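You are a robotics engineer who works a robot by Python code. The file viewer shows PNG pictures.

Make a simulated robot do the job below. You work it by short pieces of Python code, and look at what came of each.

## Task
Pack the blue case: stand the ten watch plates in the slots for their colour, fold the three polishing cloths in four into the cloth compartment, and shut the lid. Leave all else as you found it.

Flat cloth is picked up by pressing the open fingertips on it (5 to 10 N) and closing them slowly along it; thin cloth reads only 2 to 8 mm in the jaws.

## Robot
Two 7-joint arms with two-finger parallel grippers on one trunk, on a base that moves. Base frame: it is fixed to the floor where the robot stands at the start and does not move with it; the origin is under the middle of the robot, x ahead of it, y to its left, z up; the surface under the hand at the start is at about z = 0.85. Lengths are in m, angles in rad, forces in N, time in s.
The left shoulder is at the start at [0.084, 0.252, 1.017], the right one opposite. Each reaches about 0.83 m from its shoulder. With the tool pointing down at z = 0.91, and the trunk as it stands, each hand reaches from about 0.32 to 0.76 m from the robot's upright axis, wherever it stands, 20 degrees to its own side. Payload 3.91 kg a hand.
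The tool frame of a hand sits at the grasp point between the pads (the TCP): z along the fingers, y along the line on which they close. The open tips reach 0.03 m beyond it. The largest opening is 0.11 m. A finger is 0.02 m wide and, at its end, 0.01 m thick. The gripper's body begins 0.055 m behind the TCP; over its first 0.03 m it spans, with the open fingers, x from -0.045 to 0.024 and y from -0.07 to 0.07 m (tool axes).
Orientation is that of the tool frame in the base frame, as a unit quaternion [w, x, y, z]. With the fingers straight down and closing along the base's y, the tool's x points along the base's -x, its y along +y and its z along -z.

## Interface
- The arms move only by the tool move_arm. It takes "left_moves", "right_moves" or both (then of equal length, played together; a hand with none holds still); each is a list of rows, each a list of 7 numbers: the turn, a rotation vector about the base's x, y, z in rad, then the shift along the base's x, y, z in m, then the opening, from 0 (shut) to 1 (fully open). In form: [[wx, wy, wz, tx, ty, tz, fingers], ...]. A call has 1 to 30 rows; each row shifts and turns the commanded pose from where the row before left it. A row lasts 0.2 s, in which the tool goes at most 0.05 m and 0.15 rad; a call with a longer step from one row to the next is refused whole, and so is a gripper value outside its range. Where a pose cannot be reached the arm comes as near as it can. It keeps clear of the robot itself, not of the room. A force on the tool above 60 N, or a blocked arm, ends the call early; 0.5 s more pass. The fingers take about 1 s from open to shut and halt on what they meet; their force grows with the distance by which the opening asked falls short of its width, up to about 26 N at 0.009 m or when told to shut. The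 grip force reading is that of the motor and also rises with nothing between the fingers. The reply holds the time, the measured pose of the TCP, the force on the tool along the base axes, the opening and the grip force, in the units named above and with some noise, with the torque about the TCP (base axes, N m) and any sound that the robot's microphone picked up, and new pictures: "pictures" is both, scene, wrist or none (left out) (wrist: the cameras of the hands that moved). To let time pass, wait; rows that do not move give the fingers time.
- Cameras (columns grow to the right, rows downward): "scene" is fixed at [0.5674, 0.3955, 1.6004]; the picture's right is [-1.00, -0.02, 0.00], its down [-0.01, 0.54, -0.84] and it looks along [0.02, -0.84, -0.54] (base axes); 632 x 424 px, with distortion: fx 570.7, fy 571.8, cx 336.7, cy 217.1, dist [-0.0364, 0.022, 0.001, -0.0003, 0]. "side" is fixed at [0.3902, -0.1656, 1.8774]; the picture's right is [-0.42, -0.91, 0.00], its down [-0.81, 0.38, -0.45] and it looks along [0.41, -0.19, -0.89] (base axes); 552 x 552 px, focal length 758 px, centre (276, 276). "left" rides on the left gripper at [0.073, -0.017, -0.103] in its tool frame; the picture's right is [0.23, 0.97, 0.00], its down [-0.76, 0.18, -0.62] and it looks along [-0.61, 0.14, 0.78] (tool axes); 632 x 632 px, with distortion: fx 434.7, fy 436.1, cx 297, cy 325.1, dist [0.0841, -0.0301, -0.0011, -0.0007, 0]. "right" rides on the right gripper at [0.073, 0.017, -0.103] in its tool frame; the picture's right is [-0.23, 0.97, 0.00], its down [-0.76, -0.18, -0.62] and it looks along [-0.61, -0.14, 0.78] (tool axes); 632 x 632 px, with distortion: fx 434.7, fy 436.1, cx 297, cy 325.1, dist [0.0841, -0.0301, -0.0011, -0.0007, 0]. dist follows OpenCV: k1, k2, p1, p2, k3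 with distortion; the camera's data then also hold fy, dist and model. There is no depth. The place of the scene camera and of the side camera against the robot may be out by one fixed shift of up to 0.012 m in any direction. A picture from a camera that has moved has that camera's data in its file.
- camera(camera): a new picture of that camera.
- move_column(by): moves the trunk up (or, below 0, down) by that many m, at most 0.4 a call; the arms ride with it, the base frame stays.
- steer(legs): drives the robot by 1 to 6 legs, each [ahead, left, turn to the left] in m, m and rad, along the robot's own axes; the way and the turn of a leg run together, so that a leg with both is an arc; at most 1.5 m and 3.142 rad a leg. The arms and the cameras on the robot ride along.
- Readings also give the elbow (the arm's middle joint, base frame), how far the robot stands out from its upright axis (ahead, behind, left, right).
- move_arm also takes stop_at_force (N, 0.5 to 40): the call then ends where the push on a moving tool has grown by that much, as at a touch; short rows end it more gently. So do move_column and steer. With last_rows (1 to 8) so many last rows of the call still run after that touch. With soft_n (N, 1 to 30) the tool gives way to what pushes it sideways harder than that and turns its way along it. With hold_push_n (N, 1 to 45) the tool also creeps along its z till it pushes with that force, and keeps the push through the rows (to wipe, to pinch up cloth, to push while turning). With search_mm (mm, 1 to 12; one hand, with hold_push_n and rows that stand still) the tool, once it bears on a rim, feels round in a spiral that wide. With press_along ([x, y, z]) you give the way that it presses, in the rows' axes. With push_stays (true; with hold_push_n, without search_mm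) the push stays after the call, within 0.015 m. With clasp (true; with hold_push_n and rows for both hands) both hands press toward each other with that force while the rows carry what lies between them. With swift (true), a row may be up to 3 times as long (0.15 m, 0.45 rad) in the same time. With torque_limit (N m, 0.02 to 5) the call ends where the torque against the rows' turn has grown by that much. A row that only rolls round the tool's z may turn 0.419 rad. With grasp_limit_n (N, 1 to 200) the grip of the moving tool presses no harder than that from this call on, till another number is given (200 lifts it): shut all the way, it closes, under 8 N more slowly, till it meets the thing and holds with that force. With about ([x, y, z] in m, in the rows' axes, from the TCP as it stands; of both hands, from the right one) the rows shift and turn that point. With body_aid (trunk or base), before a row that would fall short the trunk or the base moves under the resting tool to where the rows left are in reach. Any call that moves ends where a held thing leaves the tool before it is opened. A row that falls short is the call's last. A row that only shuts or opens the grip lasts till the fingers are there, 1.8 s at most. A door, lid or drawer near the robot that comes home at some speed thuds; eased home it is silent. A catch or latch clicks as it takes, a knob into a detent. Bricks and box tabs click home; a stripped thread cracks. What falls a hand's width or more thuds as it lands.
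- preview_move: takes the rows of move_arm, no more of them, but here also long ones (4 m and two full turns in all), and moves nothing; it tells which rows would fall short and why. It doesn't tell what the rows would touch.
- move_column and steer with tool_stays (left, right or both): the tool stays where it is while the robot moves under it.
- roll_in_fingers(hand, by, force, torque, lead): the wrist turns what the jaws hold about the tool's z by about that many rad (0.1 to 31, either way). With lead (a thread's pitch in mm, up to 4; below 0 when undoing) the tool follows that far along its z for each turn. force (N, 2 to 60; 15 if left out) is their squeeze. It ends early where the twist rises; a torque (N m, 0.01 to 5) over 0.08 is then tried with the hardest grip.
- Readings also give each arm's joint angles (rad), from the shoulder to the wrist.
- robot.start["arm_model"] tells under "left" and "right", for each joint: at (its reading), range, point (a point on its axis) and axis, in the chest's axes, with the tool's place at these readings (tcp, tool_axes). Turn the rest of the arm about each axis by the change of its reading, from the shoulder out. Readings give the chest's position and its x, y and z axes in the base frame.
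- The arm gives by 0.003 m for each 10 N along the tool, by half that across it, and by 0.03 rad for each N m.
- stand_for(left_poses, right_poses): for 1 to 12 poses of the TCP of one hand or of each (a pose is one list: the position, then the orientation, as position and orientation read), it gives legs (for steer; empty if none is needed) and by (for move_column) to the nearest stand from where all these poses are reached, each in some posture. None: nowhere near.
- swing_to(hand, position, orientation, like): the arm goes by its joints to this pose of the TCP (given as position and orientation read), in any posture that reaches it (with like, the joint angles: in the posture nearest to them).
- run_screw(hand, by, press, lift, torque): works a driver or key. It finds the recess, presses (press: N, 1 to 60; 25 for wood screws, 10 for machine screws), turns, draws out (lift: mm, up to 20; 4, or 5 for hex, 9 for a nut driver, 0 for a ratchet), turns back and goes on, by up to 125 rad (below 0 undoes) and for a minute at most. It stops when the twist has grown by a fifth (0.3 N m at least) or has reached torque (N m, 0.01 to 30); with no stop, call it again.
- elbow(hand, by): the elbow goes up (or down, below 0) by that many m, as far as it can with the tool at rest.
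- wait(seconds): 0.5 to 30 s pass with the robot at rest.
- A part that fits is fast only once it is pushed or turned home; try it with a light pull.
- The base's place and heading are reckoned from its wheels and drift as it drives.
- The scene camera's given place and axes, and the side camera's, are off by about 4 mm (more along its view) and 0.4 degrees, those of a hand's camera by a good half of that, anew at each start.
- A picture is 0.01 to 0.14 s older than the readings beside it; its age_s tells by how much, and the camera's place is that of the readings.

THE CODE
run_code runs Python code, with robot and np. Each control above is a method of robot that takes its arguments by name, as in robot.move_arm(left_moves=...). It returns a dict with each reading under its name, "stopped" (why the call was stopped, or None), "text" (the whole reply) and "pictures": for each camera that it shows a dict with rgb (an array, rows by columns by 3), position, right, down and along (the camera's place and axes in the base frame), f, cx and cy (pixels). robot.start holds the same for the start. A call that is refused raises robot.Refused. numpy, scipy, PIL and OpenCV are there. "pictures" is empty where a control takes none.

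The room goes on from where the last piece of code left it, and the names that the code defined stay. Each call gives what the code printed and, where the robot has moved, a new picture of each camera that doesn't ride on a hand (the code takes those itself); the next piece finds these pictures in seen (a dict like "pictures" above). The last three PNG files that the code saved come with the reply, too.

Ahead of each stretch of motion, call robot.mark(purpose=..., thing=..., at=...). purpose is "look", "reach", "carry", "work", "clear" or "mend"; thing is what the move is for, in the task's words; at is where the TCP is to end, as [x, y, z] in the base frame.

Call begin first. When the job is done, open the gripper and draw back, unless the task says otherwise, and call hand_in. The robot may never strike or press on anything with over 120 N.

Request:
begin()

```text
The code runs in /workdir/runs/start0.
time: 0.0
left_position: [0.4328, -0.0189, 1.2092]
left_orientation: [-0.003, -0.002, 1.0, -0.002]
left_contact_force: [0.0, 0.0, 0.0]
left_wrist_torque: [0.0, 0.0, 0.0]
left_finger_gap: 0.1101
left_grip_force: 0.1
left_joint angles: [2.944, 0.019, -1.454, 1.052, 2.238, -2.011, 1.239]
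left_elbow: [0.3221, 0.229, 1.251]
right_position: [0.339, -0.3619, 1.1827]
right_orientation: [0.003, 0.002, 1.0, 0.003]
right_contact_force: [0.0, 0.0, 0.0]
right_wrist_torque: [0.0, 0.0, 0.0]
right_finger_gap: 0.1101
right_grip_force: 0.1
right_joint angles: [0.784, 2.389, 0.387, 1.777, 2.532, -1.826, 0.442]
right_elbow: [0.0681, -0.4708, 1.2689]
trunk travel left (down, up): [-0.277, 0.237]
robot x, y, heading: [-0.0026, 0.0003, 0.004]
stands out: [0.48, 0.32, 0.31, 0.55]
chest position: [0.0681, 0.0002, 1.0286]
chest axes: [[0.8212, 0.0, -0.5707], [0.0, 1.0, 0.0], [0.5707, 0.0, 0.8212]]
at 0 s; pictures: scene, side
```

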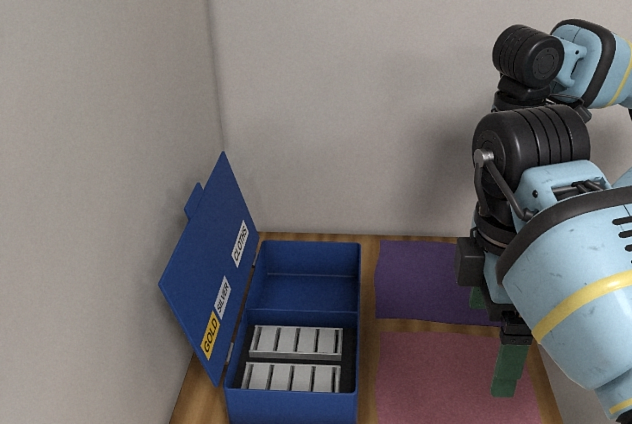

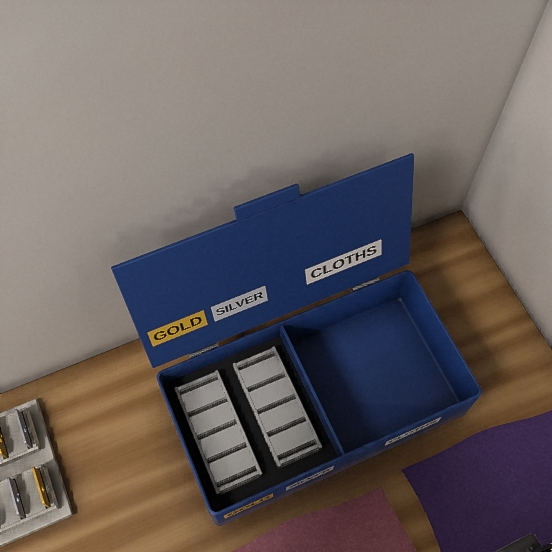

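```python
from PIL import Image
import cv2, json
print(robot.start.keys())
for k,v in robot.start.items():
    if k not in('pictures','text'): print(k,v)
P={}
for c in ['scene','side','left','right']:
    r=robot.camera(camera=c)
    p=r['pictures'][c]; P[c]=p
    print(c,{k:v for k,v in p.items() if k!='rgb'})
Image.fromarray(P['left']['rgb']).save('l.png');Image.fromarray(P['right']['rgb']).save('r.png')
Image.fromarray(P['side']['rgb']).resize((1104,1104),Image.LANCZOS).save('s.png')
```

```text
dict_keys(['stopped', 'text', 'time', 'left_position', 'left_orientation', 'left_contact_force', 'left_wrist_torque', 'left_finger_gap', 'left_grip_force', 'left_joint angles', 'left_elbow', 'right_position', 'right_orientation', 'right_contact_force', 'right_wrist_torque', 'right_finger_gap', 'right_grip_force', 'right_joint angles', 'right_elbow', 'trunk travel left (down, up)', 'robot x, y, heading', 'stands out', 'chest position', 'chest axes', 'pictures', 'arm_model'])
stopped None
time 0.0
left_position [0.4328, -0.0189, 1.2092]
left_orientation [-0.003, -0.002, 1.0, -0.002]
left_contact_force [0.0, 0.0, 0.0]
left_wrist_torque [0.0, 0.0, 0.0]
left_finger_gap 0.1101
left_grip_force 0.1
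left_joint angles [2.944, 0.019, -1.454, 1.052, 2.238, -2.011, 1.239]
left_elbow [0.3221, 0.229, 1.251]
right_position [0.339, -0.3619, 1.1827]
right_orientation [0.003, 0.002, 1.0, 0.003]
right_contact_force [0.0, 0.0, 0.0]
right_wrist_torque [0.0, 0.0, 0.0]
right_finger_gap 0.1101
right_grip_force 0.1
right_joint angles [0.784, 2.389, 0.387, 1.777, 2.532, -1.826, 0.442]
right_elbow [0.0681, -0.4708, 1.2689]
trunk travel left (down, up) [-0.277, 0.237]
robot x, y, heading [-0.0026, 0.0003, 0.004]
stands out [0.48, 0.32, 0.31, 0.55]
chest position [0.0681, 0.0002, 1.0286]
chest axes [[0.8212, 0.0, -0.5707], [0.0, 1.0, 0.0], [0.5707, 0.0, 0.8212]]
arm_model {'left': {'at': [2.94472, 0.01955, -1.45368, 1.05208, 2.23699, -2.01114, 1.24006], 'range': [[-1.15192, 2.96706], [-0.40143, 2.56563], [-2.56563, 2.56563], [0.03491, 2.51327], [-2.86234, 2.86234], [-2.00713, 2.00713], [-3.00197, 3.00197]], 'point': [[0.02, 0.182, 0.0], [0.02, 0.252, 0.0], [0.0395, 0.2539, 0.0979], [0.0818, 0.2287, 0.3276], [0.0886, 0.1602, 0.4038], [0.0888, -0.018, 0.513], [0.1199, -0.0182, 0.4677]], 'axis': [[0.0, -1.0, 0.0], [-0.9807, 0.0, 0.1956], [-0.1956, -0.0195, -0.9805], [0.9744, -0.1168, -0.1921], [-0.0008, 0.8527, -0.5224], [-0.779, -0.3281, -0.5344], [-0.5669, 0.0043, 0.8238]], 'slides': [False, False, False, False, False, False, False], 'tcp': [0.1965, -0.0188, 0.3565], 'tool_axes': [[-0.8238, -0.0036, -0.5669], [-0.0005, 1.0, -0.0056], [0.5669, -0.0043, -0.8238]]}, 'right': {'at': [0.78295, 2.39023, 0.38764, 1.7764, 2.53265, -1.82631, 0.44227], 'range': [[-1.15192, 2.96706], [-0.40143, 2.56563], [-2.56563, 2.56563], [0.03491, 2.51327], [-2.86234, 2.86234], [-2.00713, 2.00713], [-3.00197, 3.00197]], 'point': [[0.02, -0.182, 0.0], [0.02, -0.252, 0.0], [-0.0315, -0.3202, 0.0517], [-0.1373, -0.4709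, 0.1974], [-0.0936, -0.449, 0.2878], [0.0254, -0.3634, 0.4367], [0.057, -0.3629, 0.3917]], 'axis': [[0.0, -1.0, 0.0], [-0.7088, 0.0, -0.7054], [-0.5155, -0.6826, 0.5179], [-0.7138, 0.6765, 0.1813], [0.5694, 0.4098, 0.7126], [0.3522, -0.9049, 0.239], [0.5748, 0.0076, -0.8183]], 'slides': [False, False, False, False, False, False, False], 'tcp': [0.1346, -0.3619, 0.2812], 'tool_axes': [[-0.8183, 0.0027, -0.5748], [-0.0022, 1.0, 0.0078], [0.5748, 0.0076, -0.8183]]}}
scene {'position': array([0.5674, 0.3955, 1.6004]), 'right': array([-0.9997, -0.0235,  0.    ]), 'down': array([-0.0128,  0.5419, -0.8403]), 'along': array([ 0.0198, -0.8401, -0.5421]), 'f': 570.7, 'cx': 336.7, 'cy': 217.1, 'fy': 571.8, 'dist': array([-0.0364,  0.022 ,  0.001 , -0.0003,  0.    ]), 'model': 'radial', 'age_s': 0.114}
side {'position': array([ 0.3902, -0.1656,  1.8774]), 'right': array([-0.4232, -0.906 ,  0.    ]), 'down': array([-0.8089,  0.3778, -0.4505]), 'along': array([ 0.4082, -0.1907, -0.8928]), 'f': 758.3, 'cx': 276.0, 'cy': 276.0, 'age_s': 0.106}
left {'position': array([ 0.3602, -0.0358,  1.3136]), 'right': array([-0.231 ,  0.9729, -0.0048]), 'down': array([0.7637, 0.1844, 0.6188]), 'along': array([ 0.6028,  0.1393, -0.7856]), 'f': 434.7, 'cx': 297.0, 'cy': 325.1, 'fy': 436.1, 'dist': array([ 0.0841, -0.0301, -0.0011, -0.0007,  0.    ]), 'model': 'radial', 'age_s': 0.117}
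right {'position': array([ 0.2658, -0.3455,  1.2855]), 'right': array([0.2296, 0.9733, 0.0073]), 'down': array([ 0.7581, -0.1835,  0.6258]), 'along': array([ 0.6104, -0.1382, -0.78  ]), 'f': 434.7, 'cx': 297.0, 'cy': 325.1, 'fy': 436.1, 'dist': array([ 0.0841, -0.0301, -0.0011, -0.0007,  0.    ]), 'model': 'radial', 'age_s': 0.094}
at 0 s; pictures: l.png, r.png, s.png
```

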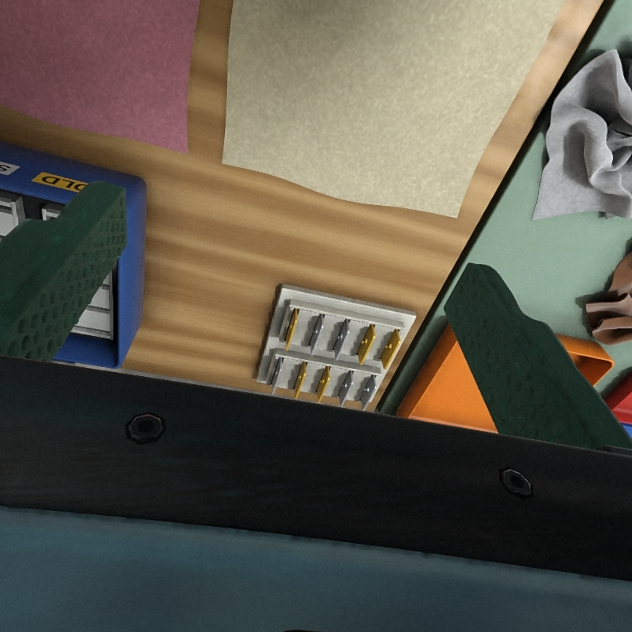

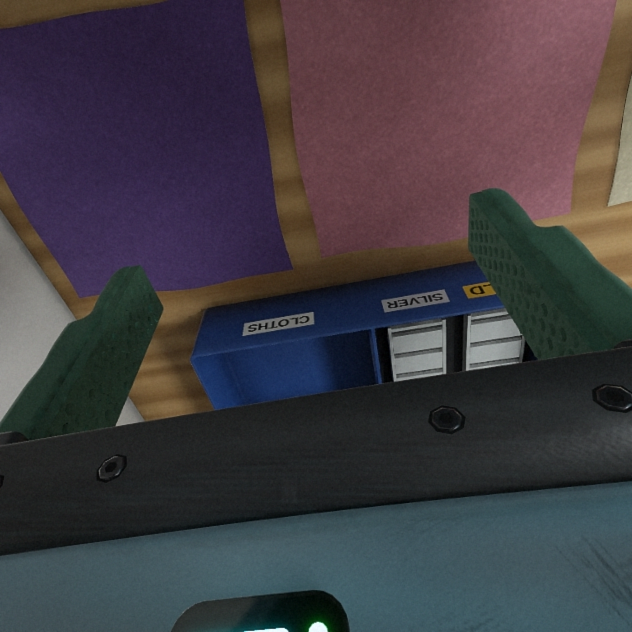

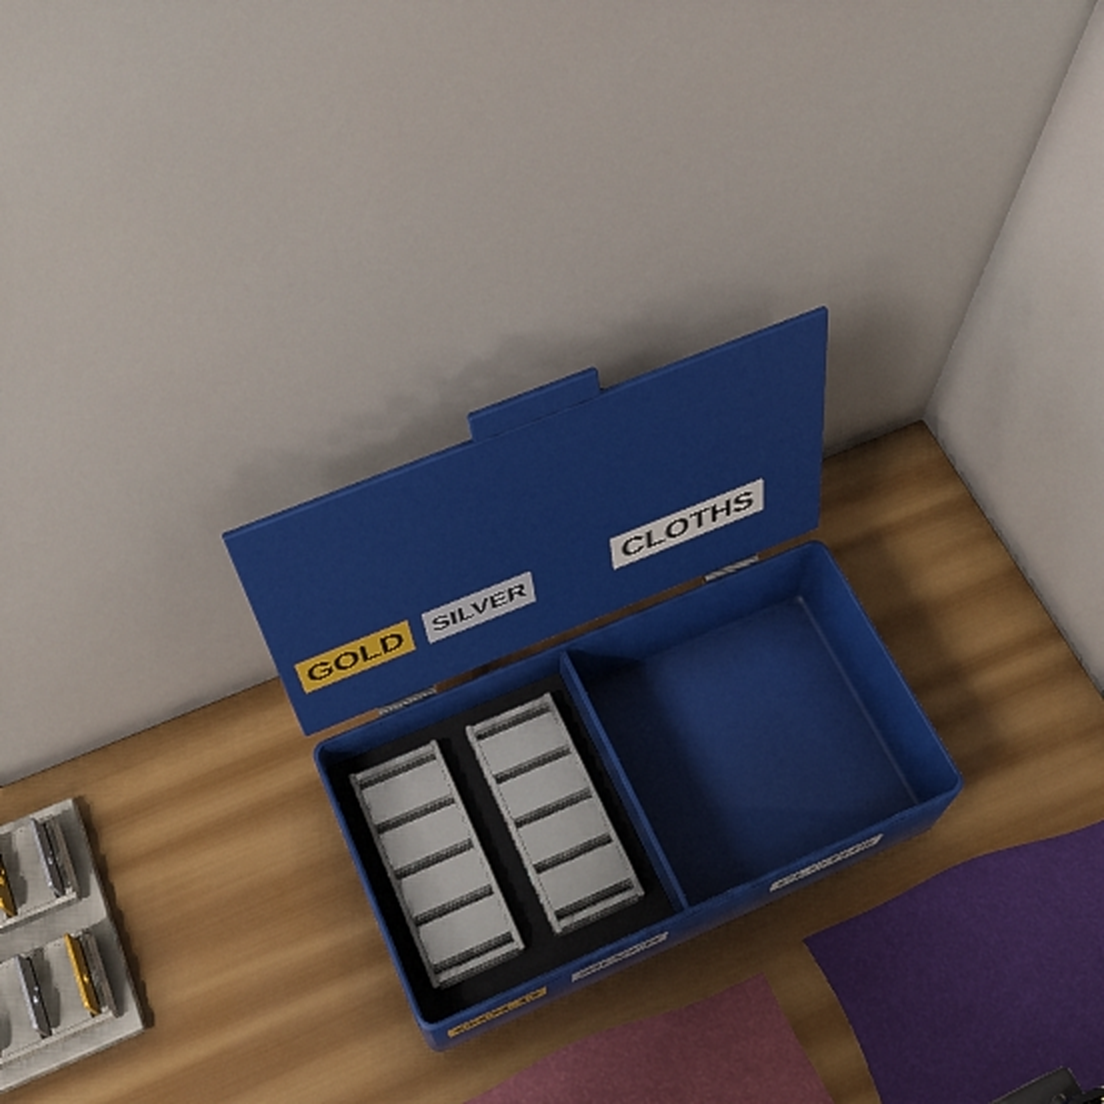

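```python
from scipy.spatial.transform import Rotation as Rot
def K_(p):
    return np.array([[p['f'],0,p['cx']],[0,p.get('fy',p['f']),p['cy']],[0,0,1.]]), np.array(p.get('dist',np.zeros(5)),float)
def Rc(p): return np.array([p['right'],p['down'],p['along']])
def ray(p,uv):
    K,d=K_(p)
    n=cv2.undistortPointsIter(np.array(uv,float).reshape(-1,1,2),K,d,None,None,(cv2.TERM_CRITERIA_COUNT|cv2.TERM_CRITERIA_EPS,50,1e-9)).reshape(-1,2)
    v=np.c_[n,np.ones(len(n))]@Rc(p)
    return v/np.linalg.norm(v,axis=1,keepdims=True)
def onz(p,uv,z):
    v=ray(p,uv); t=(z-p['position'][2])/v[:,2]
    return p['position']+v*t[:,None]
def proj(p,X):
    K,d=K_(p); X=np.array(X,float).reshape(-1,3)
    c=(X-p['position'])@Rc(p).T
    return cv2.projectPoints(c,np.zeros(3),np.zeros(3),K,d)[0].reshape(-1,2)
def tri(obs):
    A=np.zeros((3,3));b=np.zeros(3)
    for p,uv in obs:
        v=ray(p,[uv])[0];M=np.eye(3)-np.outer(v,v);A+=M;b+=M@p['position']
    X=np.linalg.solve(A,b)
    return X,[np.round(proj(p,X)[0]-uv,1) for p,uv in obs]
def crop(p,box,s,name,grid=0):
    im=Image.fromarray(p['rgb']).crop(box); im=im.resize((im.width*s,im.height*s),Image.BICUBIC)
    a=np.array(im)
    if grid:
        for x in range((box[0]//grid+1)*grid,box[2],grid):
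            X=int((x-box[0]+.5)*s); cv2.line(a,(X,0),(X,8),(0,255,0),1); cv2.putText(a,str(x),(X-10,20),0,.35,(0,255,0),1)
        for y in range((box[1]//grid+1)*grid,box[3],grid):
            Y=int((y-box[1]+.5)*s); cv2.line(a,(0,Y),(8,Y),(0,255,0),1); cv2.putText(a,str(y),(10,Y+4),0,.35,(0,255,0),1)
    Image.fromarray(a).save(name)
def ortho(p,xr,yr,z,res=0.001,name=None,grid=0.05):
    # up = +x, left = +y
    xs=np.arange(xr[1],xr[0],-res);ys=np.arange(yr[1],yr[0],-res)
    X,Y=np.meshgrid(xs,ys,indexing='ij')
    pts=np.c_[X.ravel(),Y.ravel(),np.full(X.size,z)]
    c=(pts-p['position'])@Rc(p).T
    K,d=K_(p)
    n=c[:,:2]/c[:,2:]; r2=(n**2).sum(1)
    k1,k2,p1,p2,k3=d
    f=1+k1*r2+k2*r2**2+k3*r2**3
    u=n[:,0]*f+2*p1*n[:,0]*n[:,1]+p2*(r2+2*n[:,0]**2); v=n[:,1]*f+p1*(r2+2*n[:,1]**2)+2*p2*n[:,0]*n[:,1]
    u=u*K[0,0]+K[0,2];v=v*K[1,1]+K[1,2]
    bad=(c[:,2]<0)|(r2>1.6); u[bad]=-10
    a=cv2.remap(p['rgb'],u.reshape(X.shape).astype('f4'),v.reshape(X.shape).astype('f4'),cv2.INTER_CUBIC)
    if grid:
        a=a.copy()
        for x in np.arange(np.ceil(xr[0]/grid)*grid,xr[1],grid):
            i=int(round((xr[1]-x)/res)); cv2.putText(a,'%.2f'%x,(0,i-2),0,.35,(0,255,0),1)
            for y in np.arange(np.ceil(yr[0]/grid)*grid,yr[1],grid):
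                j=int(round((yr[1]-y)/res)); cv2.drawMarker(a,(j,i),(0,255,0),cv2.MARKER_CROSS,5,1)
        for y in np.arange(np.ceil(yr[0]/grid)*grid,yr[1],grid):
            j=int(round((yr[1]-y)/res)); cv2.putText(a,'%.2f'%y,(j-14,10),0,.35,(0,255,0),1)
    if name: Image.fromarray(a).save(name)
    return a
np.set_printoptions(precision=4,suppress=True,linewidth=160)
P0=dict(P)
S,C,L,R=P['side'],P['scene'],P['left'],P['right']
print('purple corner', tri([(S,(402,470)),(C,(376,318)),(R,(292,268))]))
print('pink corner', tri([(S,(383,487)),(C,(380,333)),(R,(321,257))]))
print('pink corner2', tri([(L,(188,153)),(R,(572,212))]))
print('lid corner R',tri([(S,(413,153.5)),(C,(222,152))]))
print('lid corner L',tri([(S,(111.5,267)),(C,(158.5,284))]))
print('box front right top',tri([(S,(481,393)),(C,(360,243)),(R,(192,356))]))
print('box back right top',tri([(S,(411,270)),(C,(261,241))]))
print('box front left top',tri([(S,(213,514)),(C,(358,394))]))
print('box back left top',tri([(S,(157,373)),(C,(224,389))]))
a=[ortho(P[c],(0.15,0.95),(-0.75,0.5),0.85,0.001) for c in ['left','right','side']]
for i in range(3): Image.fromarray(a[i]).save(f'o{i}.png')
```

```text
purple corner (array([ 0.5174, -0.4092,  0.8586]), [array([-0.5,  4.6]), array([-2.8, -1.2]), array([-1.5,  0. ])])
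pink corner (array([ 0.5108, -0.3749,  0.8554]), [array([-2.1,  3.8]), array([-2.8, -2. ]), array([-2.1, -1.6])])
pink corner2 (array([ 0.5233, -0.1128,  0.8562]), [array([-0.3,  0.6]), array([ 0.2, -0.7])])
lid corner R (array([ 0.8027, -0.5391,  1.1377]), [array([1.1, 3.2]), array([-2., -1.])])
lid corner L (array([ 0.8117, -0.1643,  1.1361]), [array([1.2, 3.1]), array([-2.6, -1.2])])
box front right top (array([ 0.548 , -0.5266,  0.9459]), [array([-0.4,  5.3]), array([-2.5, -0.3]), array([-2.8,  1.9])])
box back right top (array([ 0.7447, -0.5392,  0.9393]), [array([0.7, 2.2]), array([-1.5, -0.6])])
box front left top (array([ 0.5557, -0.1612,  0.9393]), [array([0.9, 5.5]), array([-4.3, -1.4])])
box back left top (array([ 0.7507, -0.1651,  0.9396]), [array([1.1, 4. ]), array([-3.4, -1.4])])
at 0 s; pictures: o0.png, o1.png, o2.png
```

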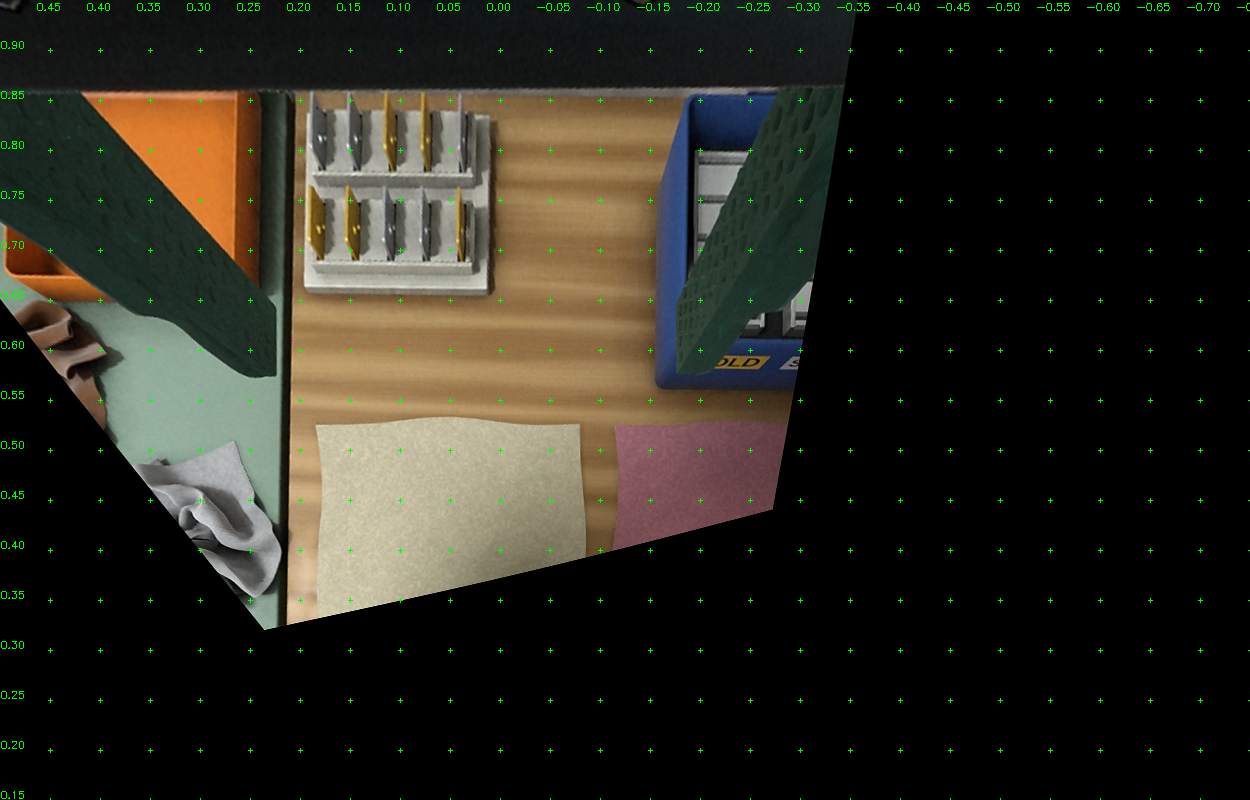

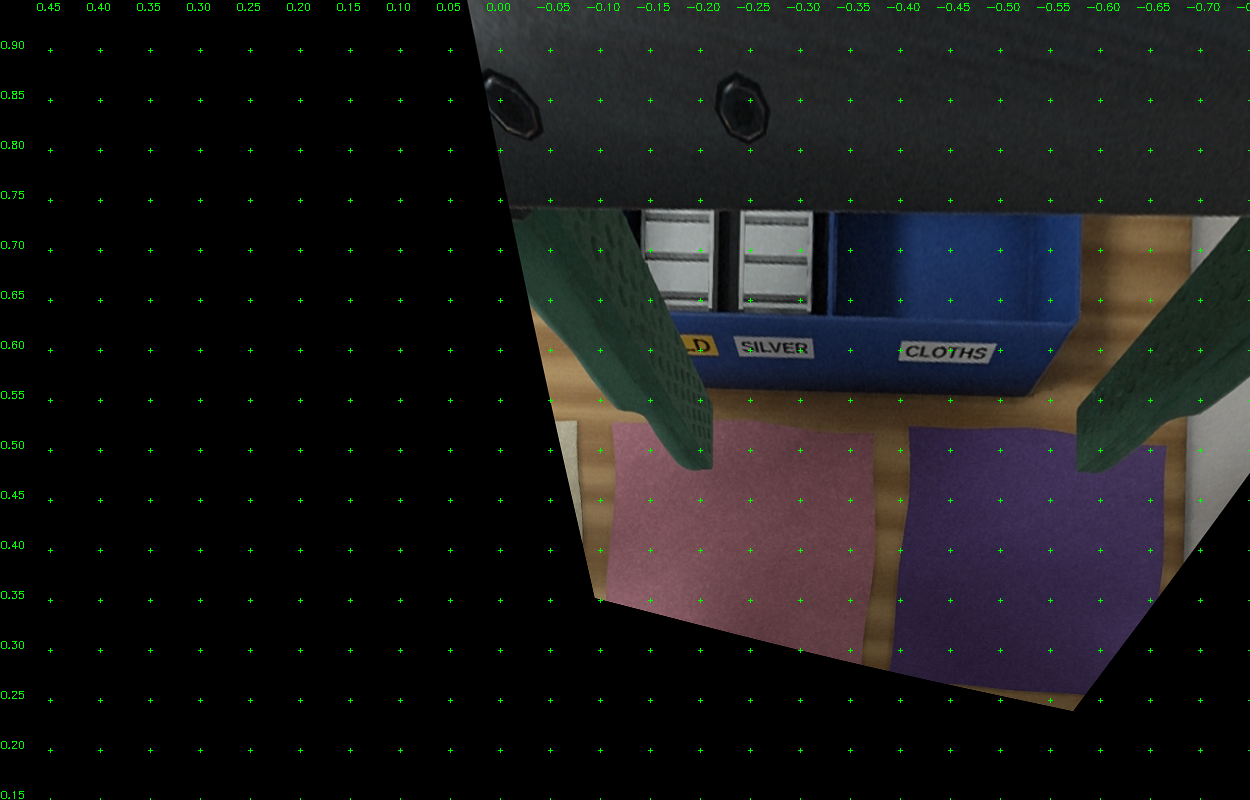

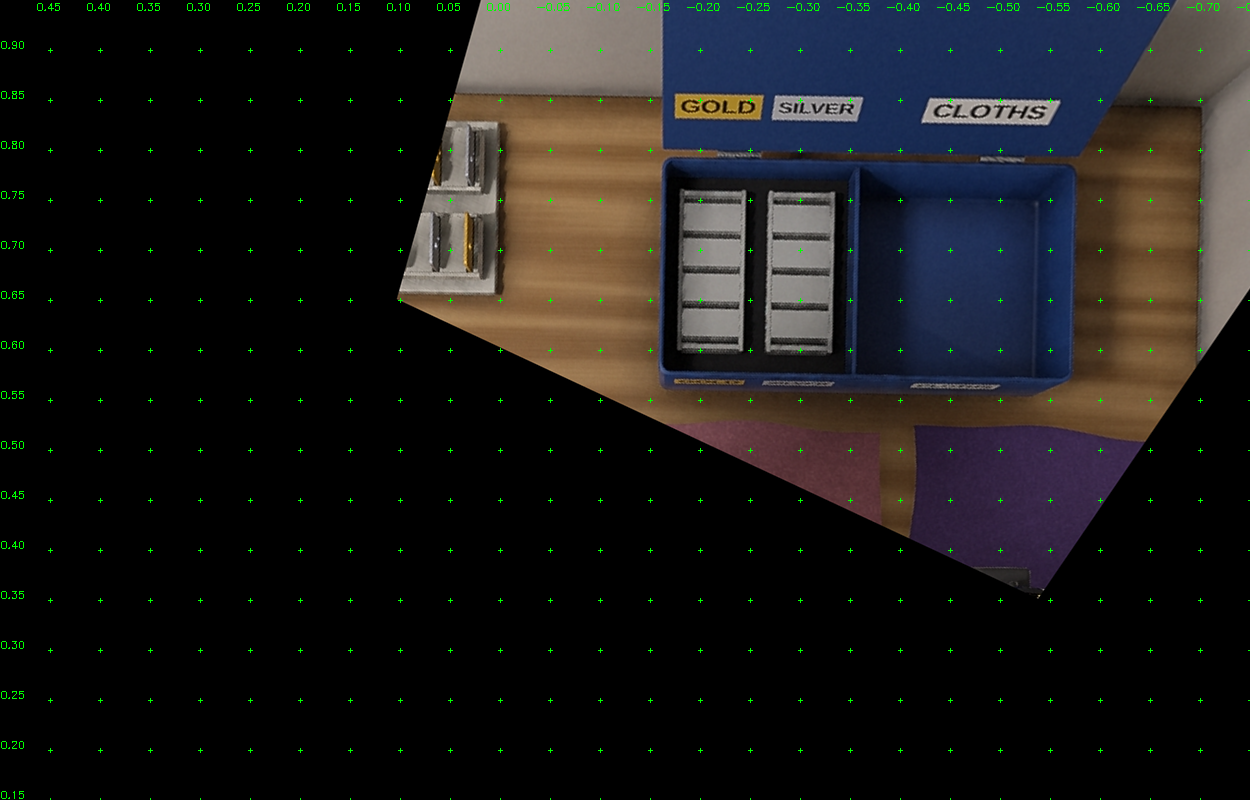

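```python
crop(L,(245,270,425,420),6,'a.png',10)
crop(S,(0,385,100,552),6,'b.png',10)
crop(C,(215,300,375,424),7,'c.png',10)
```

```text
at 0 s; pictures: a.png, b.png, c.png
```

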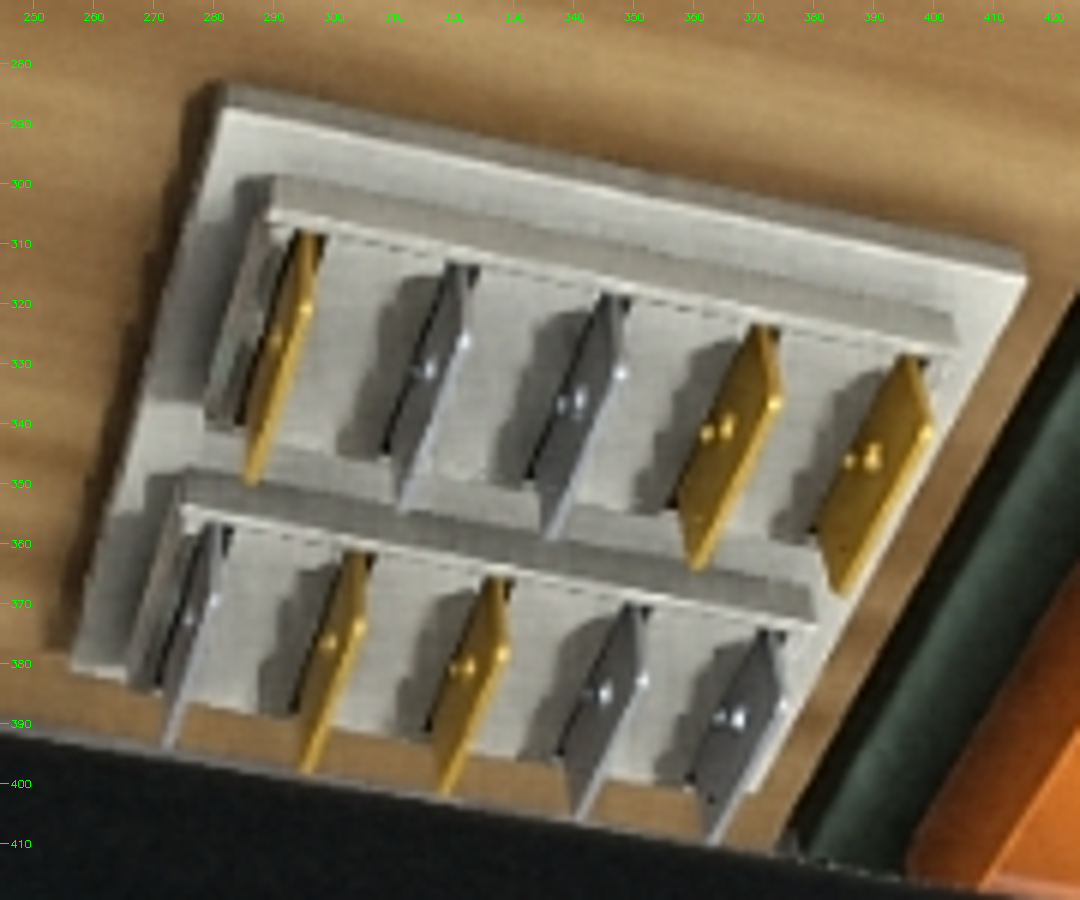

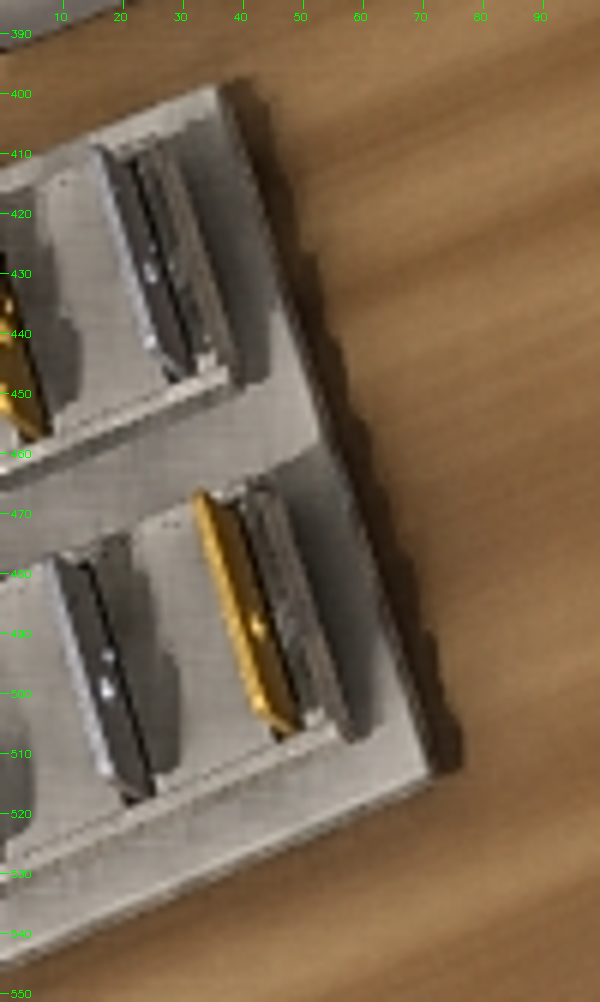

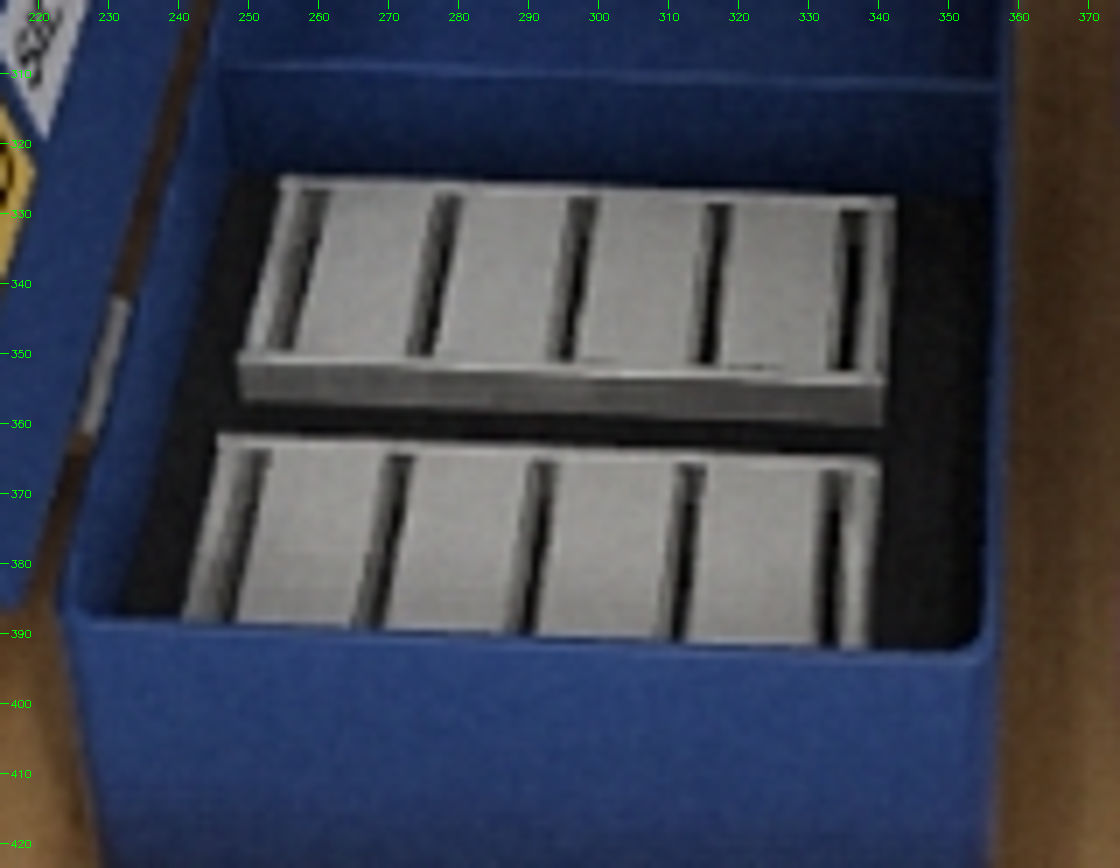

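```python
crop(S,(150,315,350,530),5,'a.png',10)
crop(R,(360,270,540,400),6,'b.png',10)
crop(C,(140,130,380,424),4,'c.png',20)
```

```text
at 0 s; pictures: a.png, b.png, c.png
```

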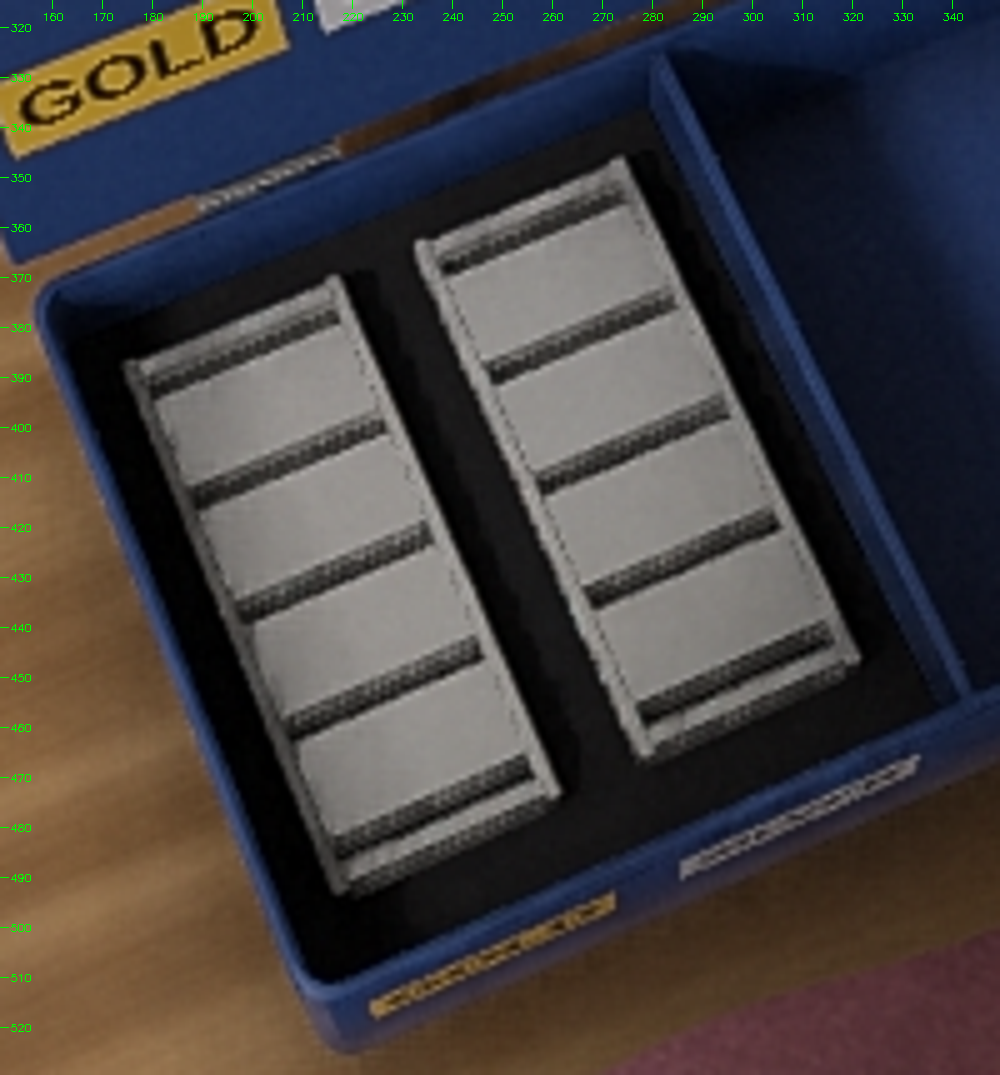

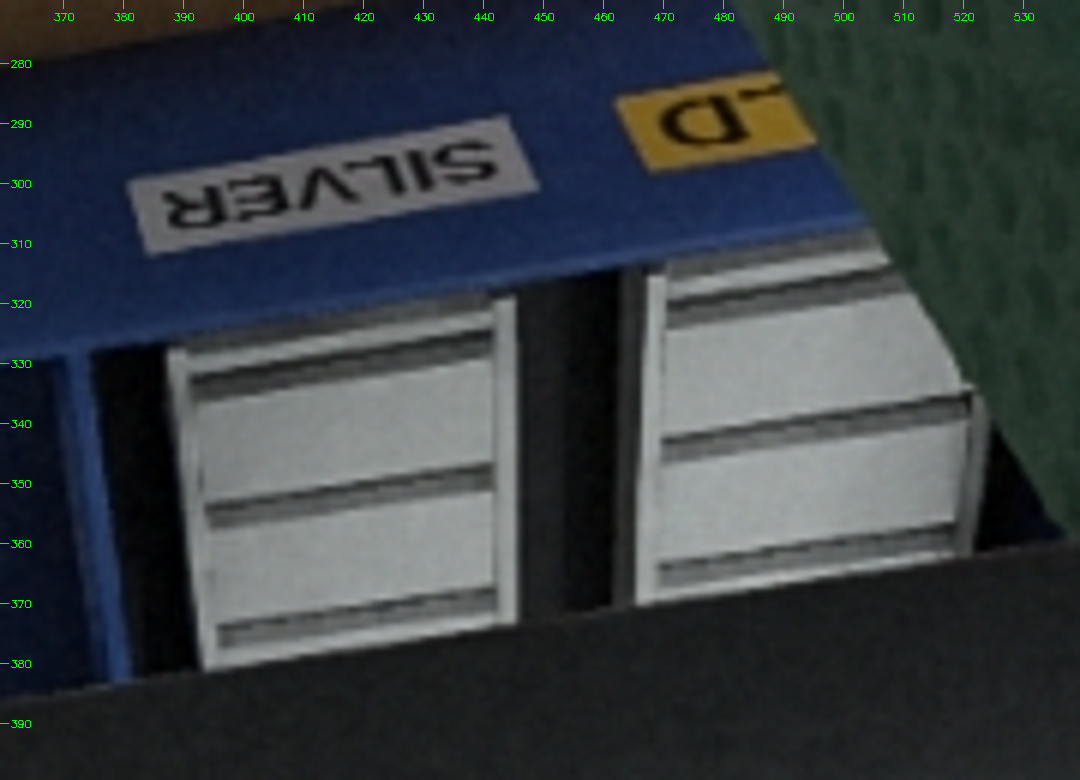

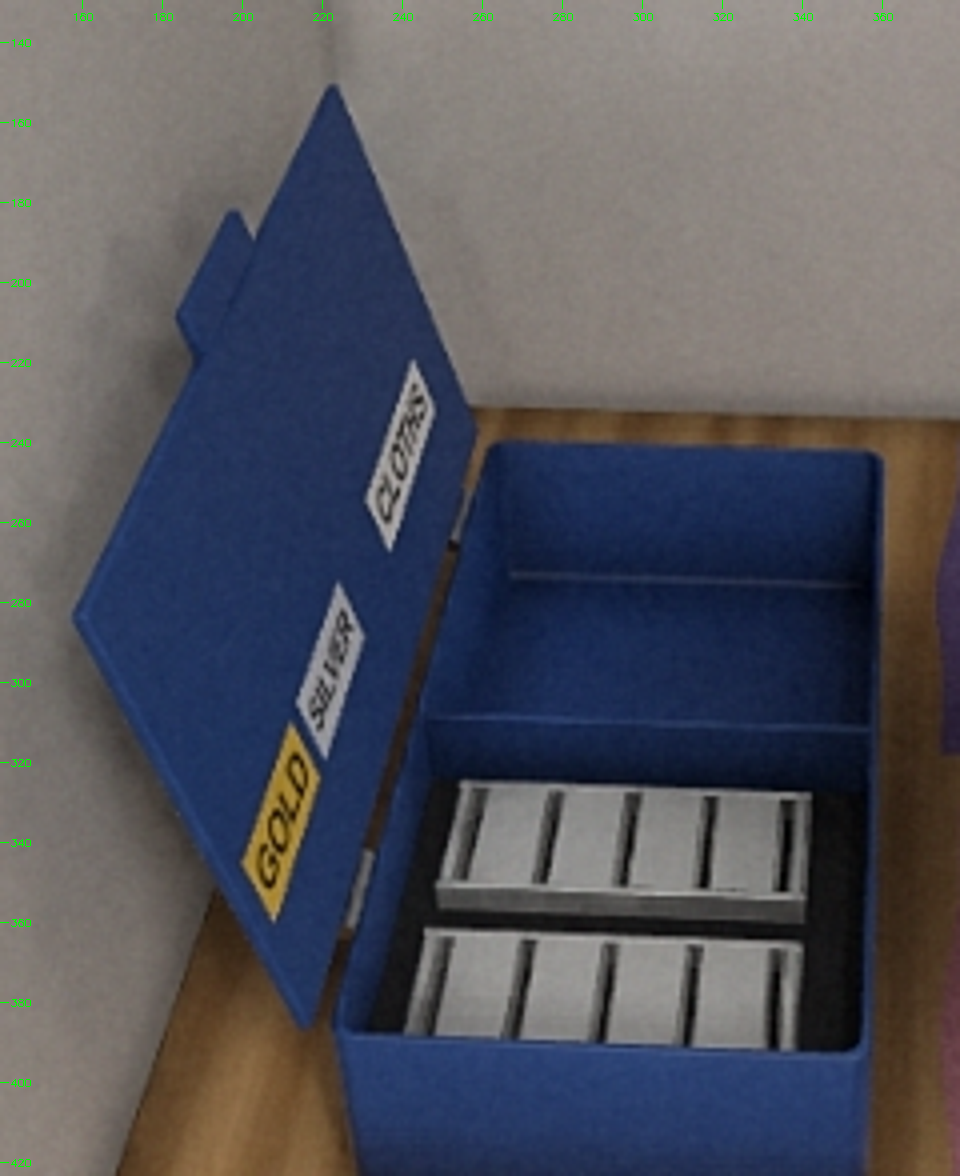

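```python
def cp(box,s,X,Y): return (box[0]+X/s-.5, box[1]+Y/s-.5)
l=lambda X,Y:(L,cp((245,270),6,X,Y))
s1=lambda X,Y:(S,cp((0,385),6,X,Y))
c1=lambda X,Y:(C,cp((215,300),7,X,Y))
s2=lambda X,Y:(S,cp((150,315),5,X,Y))
r1=lambda X,Y:(R,cp((360,270),6,X,Y))
print('gold top near',tri([l(306,310),s1(260,708)]))
print('gold top far',tri([l(251,482),s1(200,493)]))
print('silver2 top near',tri([l(464,342),s1(105,780)]))
print('silver2 top far',tri([l(400,510),s1(50,560)]))
print('far silver top near',tri([l(214,602),s1(150,345)]))
print('far silver top far',tri([l(168,745),s1(97,148)]))
print('base top near',tri([l(224,108),s1(428,772)]))
print('base top far',tri([l(72,668),s1(216,88)]))
print('comb top near',tri([l(268,217),s1(335,730)]))
print('comb2 top near',tri([l(181,508),s1(224,372)]))
print('silver rack corners')
print(tri([c1(280,176),s2(622,157)]))
print(tri([c1(895,198),s2(860,658),r1(168,350)]))
print(tri([c1(884,377),s2(641,755),r1(516,296)]))
print(tri([c1(238,355),s2(416,242)]))
print('gold rack')
print(tri([c1(218,434),s2(338,276)]))
print(tri([c1(880,460),s2(560,795),r1(648,277)]))
print('floor of case', tri([c1(238,398),s2(419,250)]))
print('divider',tri([c1(222,64),s2(660,55)]),tri([c1(995,90),s2(962,700),r1(72,355)]))
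```

```text
gold top near (array([0.6741, 0.0306, 0.8962]), [array([-3.4, -1.3]), array([-3.5,  1.1])])
gold top far (array([0.7236, 0.0297, 0.8939]), [array([-3.5, -1.3]), array([-3.7,  1.2])])
silver2 top near (array([0.6722, 0.0631, 0.8999]), [array([-3.3, -1. ]), array([-3.3,  1.4])])
silver2 top far (array([0.7222, 0.0623, 0.8963]), [array([-3.5, -1.1]), array([-3.6,  1.4])])
far silver top near (array([0.7586, 0.0295, 0.8956]), [array([-3.1, -1.2]), array([-3.4,  1. ])])
far silver top far (array([0.807 , 0.0283, 0.8944]), [array([-3.3, -1.2]), array([-3.8,  1.1])])
base top near (array([0.6582, 0.0094, 0.8533]), [array([-2.9, -1.4]), array([-3.1,  0.7])])
base top far (array([0.8253, 0.0062, 0.8571]), [array([-3. , -1.3]), array([-3.5,  0.8])])
comb top near (array([0.6697, 0.0216, 0.873 ]), [array([-3. , -1.3]), array([-3.2,  0.9])])
comb2 top near (array([0.7551, 0.0207, 0.8709]), [array([-2.7, -1.1]), array([-3. ,  0.8])])
silver rack corners
(array([ 0.7292, -0.3222,  0.9184]), [array([-2.4, -1. ]), array([0.9, 3.1])])
(array([ 0.5791, -0.3173,  0.9197]), [array([-2.7, -1.1]), array([-0.2,  4.5]), array([-1.3,  0.4])])
(array([ 0.5803, -0.2568,  0.9212]), [array([-2.6, -1. ]), array([0. , 4.4]), array([-1.2,  0.7])])
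(array([ 0.7302, -0.2619,  0.9192]), [array([-2.5, -1. ]), array([0.9, 3.1])])
gold rack
(array([ 0.7313, -0.2395,  0.917 ]), [array([-2.4, -0.9]), array([0.8, 3. ])])
(array([ 0.581 , -0.2341,  0.9199]), [array([-2.7, -1.6]), array([-0.5,  3.9]), array([-1.1, -0.5])])
floor of case (array([ 0.7324, -0.2631,  0.9042]), [array([-2.9, -1.2]), array([1. , 3.6])])
divider (array([ 0.7446, -0.3406,  0.9378]), [array([-2.4, -1. ]), array([0.9, 3.1])]) (array([ 0.5556, -0.3332,  0.9416]), [array([-3. , -1.6]), array([0.5, 3.5]), array([ 0.2, -1.4])])
at 0 s; pictures: none, as the robot has not moved
```

```python
R0=np.array([[-1,0,0],[0,1,0],[0,0,-1.]]).T
def Ryaw(deg,tilt=0,roll=0):
    # tilt about tool y (deg), roll about tool x
    return Rot.from_euler('z',deg,degrees=True).as_matrix()@R0@Rot.from_euler('yx',[tilt,roll],degrees=True).as_matrix()
def quat(M):
    q=Rot.from_matrix(M).as_quat(); return [q[3],q[0],q[1],q[2]]
def mat(q): return Rot.from_quat([q[1],q[2],q[3],q[0]]).as_matrix()
def pose(p,M): return [float(x) for x in list(p)+quat(M)]
for hand in ['left','right']:
  for yaw in [90,-90]:
    ps=[pose((0.70,0.03,0.915),Ryaw(0)),pose((0.785,0.165,0.915),Ryaw(0)),pose((0.785,0.03,0.915),Ryaw(0)),pose((0.785,0.165,0.98),Ryaw(0)),
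        pose((0.72,-0.29,0.955),Ryaw(yaw)),pose((0.72,-0.21,0.955),Ryaw(yaw)),pose((0.59,-0.29,0.955),Ryaw(yaw)),pose((0.72,-0.29,1.01),Ryaw(yaw))]
    r=robot.stand_for(**{hand+'_poses':ps}); print(hand,yaw,r['text'] if isinstance(r,dict) else r)
print('lid bottom L',tri([(S,(152,367)),(C,cp((140,130),4,306,1028))]))
print('lid bottom R',tri([(S,(409.5,263.5)),(C,cp((140,130),4,478,430))]))
print('tab',tri([(S,(234.5,207)),(C,cp((140,130),4,177,318))]),tri([(S,(298,184.5)),(C,cp((140,130),4,234,210))]))
crop(C,(430,0,632,424),3,'c.png',20)
```

```text
left 90 legs: [[0.15, -0.225, 0.0], [0.0, 0.0, -0.524]]
by: 0.2
left -90 legs: [[0.15, -0.225, 0.0], [0.0, 0.0, -0.524]]
by: 0.2
right 90 legs: [[0.0, 0.0, 1.047]]
by: 0.1
right -90 legs: [[0.0, 0.0, 1.047]]
by: 0.1
lid bottom L (array([ 0.7597, -0.1624,  0.947 ]), [array([0.9, 2.9]), array([-2.5, -1. ])])
lid bottom R (array([ 0.7487, -0.5374,  0.9509]), [array([0.9, 3. ]), array([-2. , -0.9])])
tab (array([ 0.8138, -0.3138,  1.1556]), [array([1.2, 3.2]), array([-2.3, -1.2])]) (array([ 0.8094, -0.3901,  1.1583]), [array([1. , 2.9]), array([-2., -1.])])
at 0 s; pictures: scene, side, c.png
```

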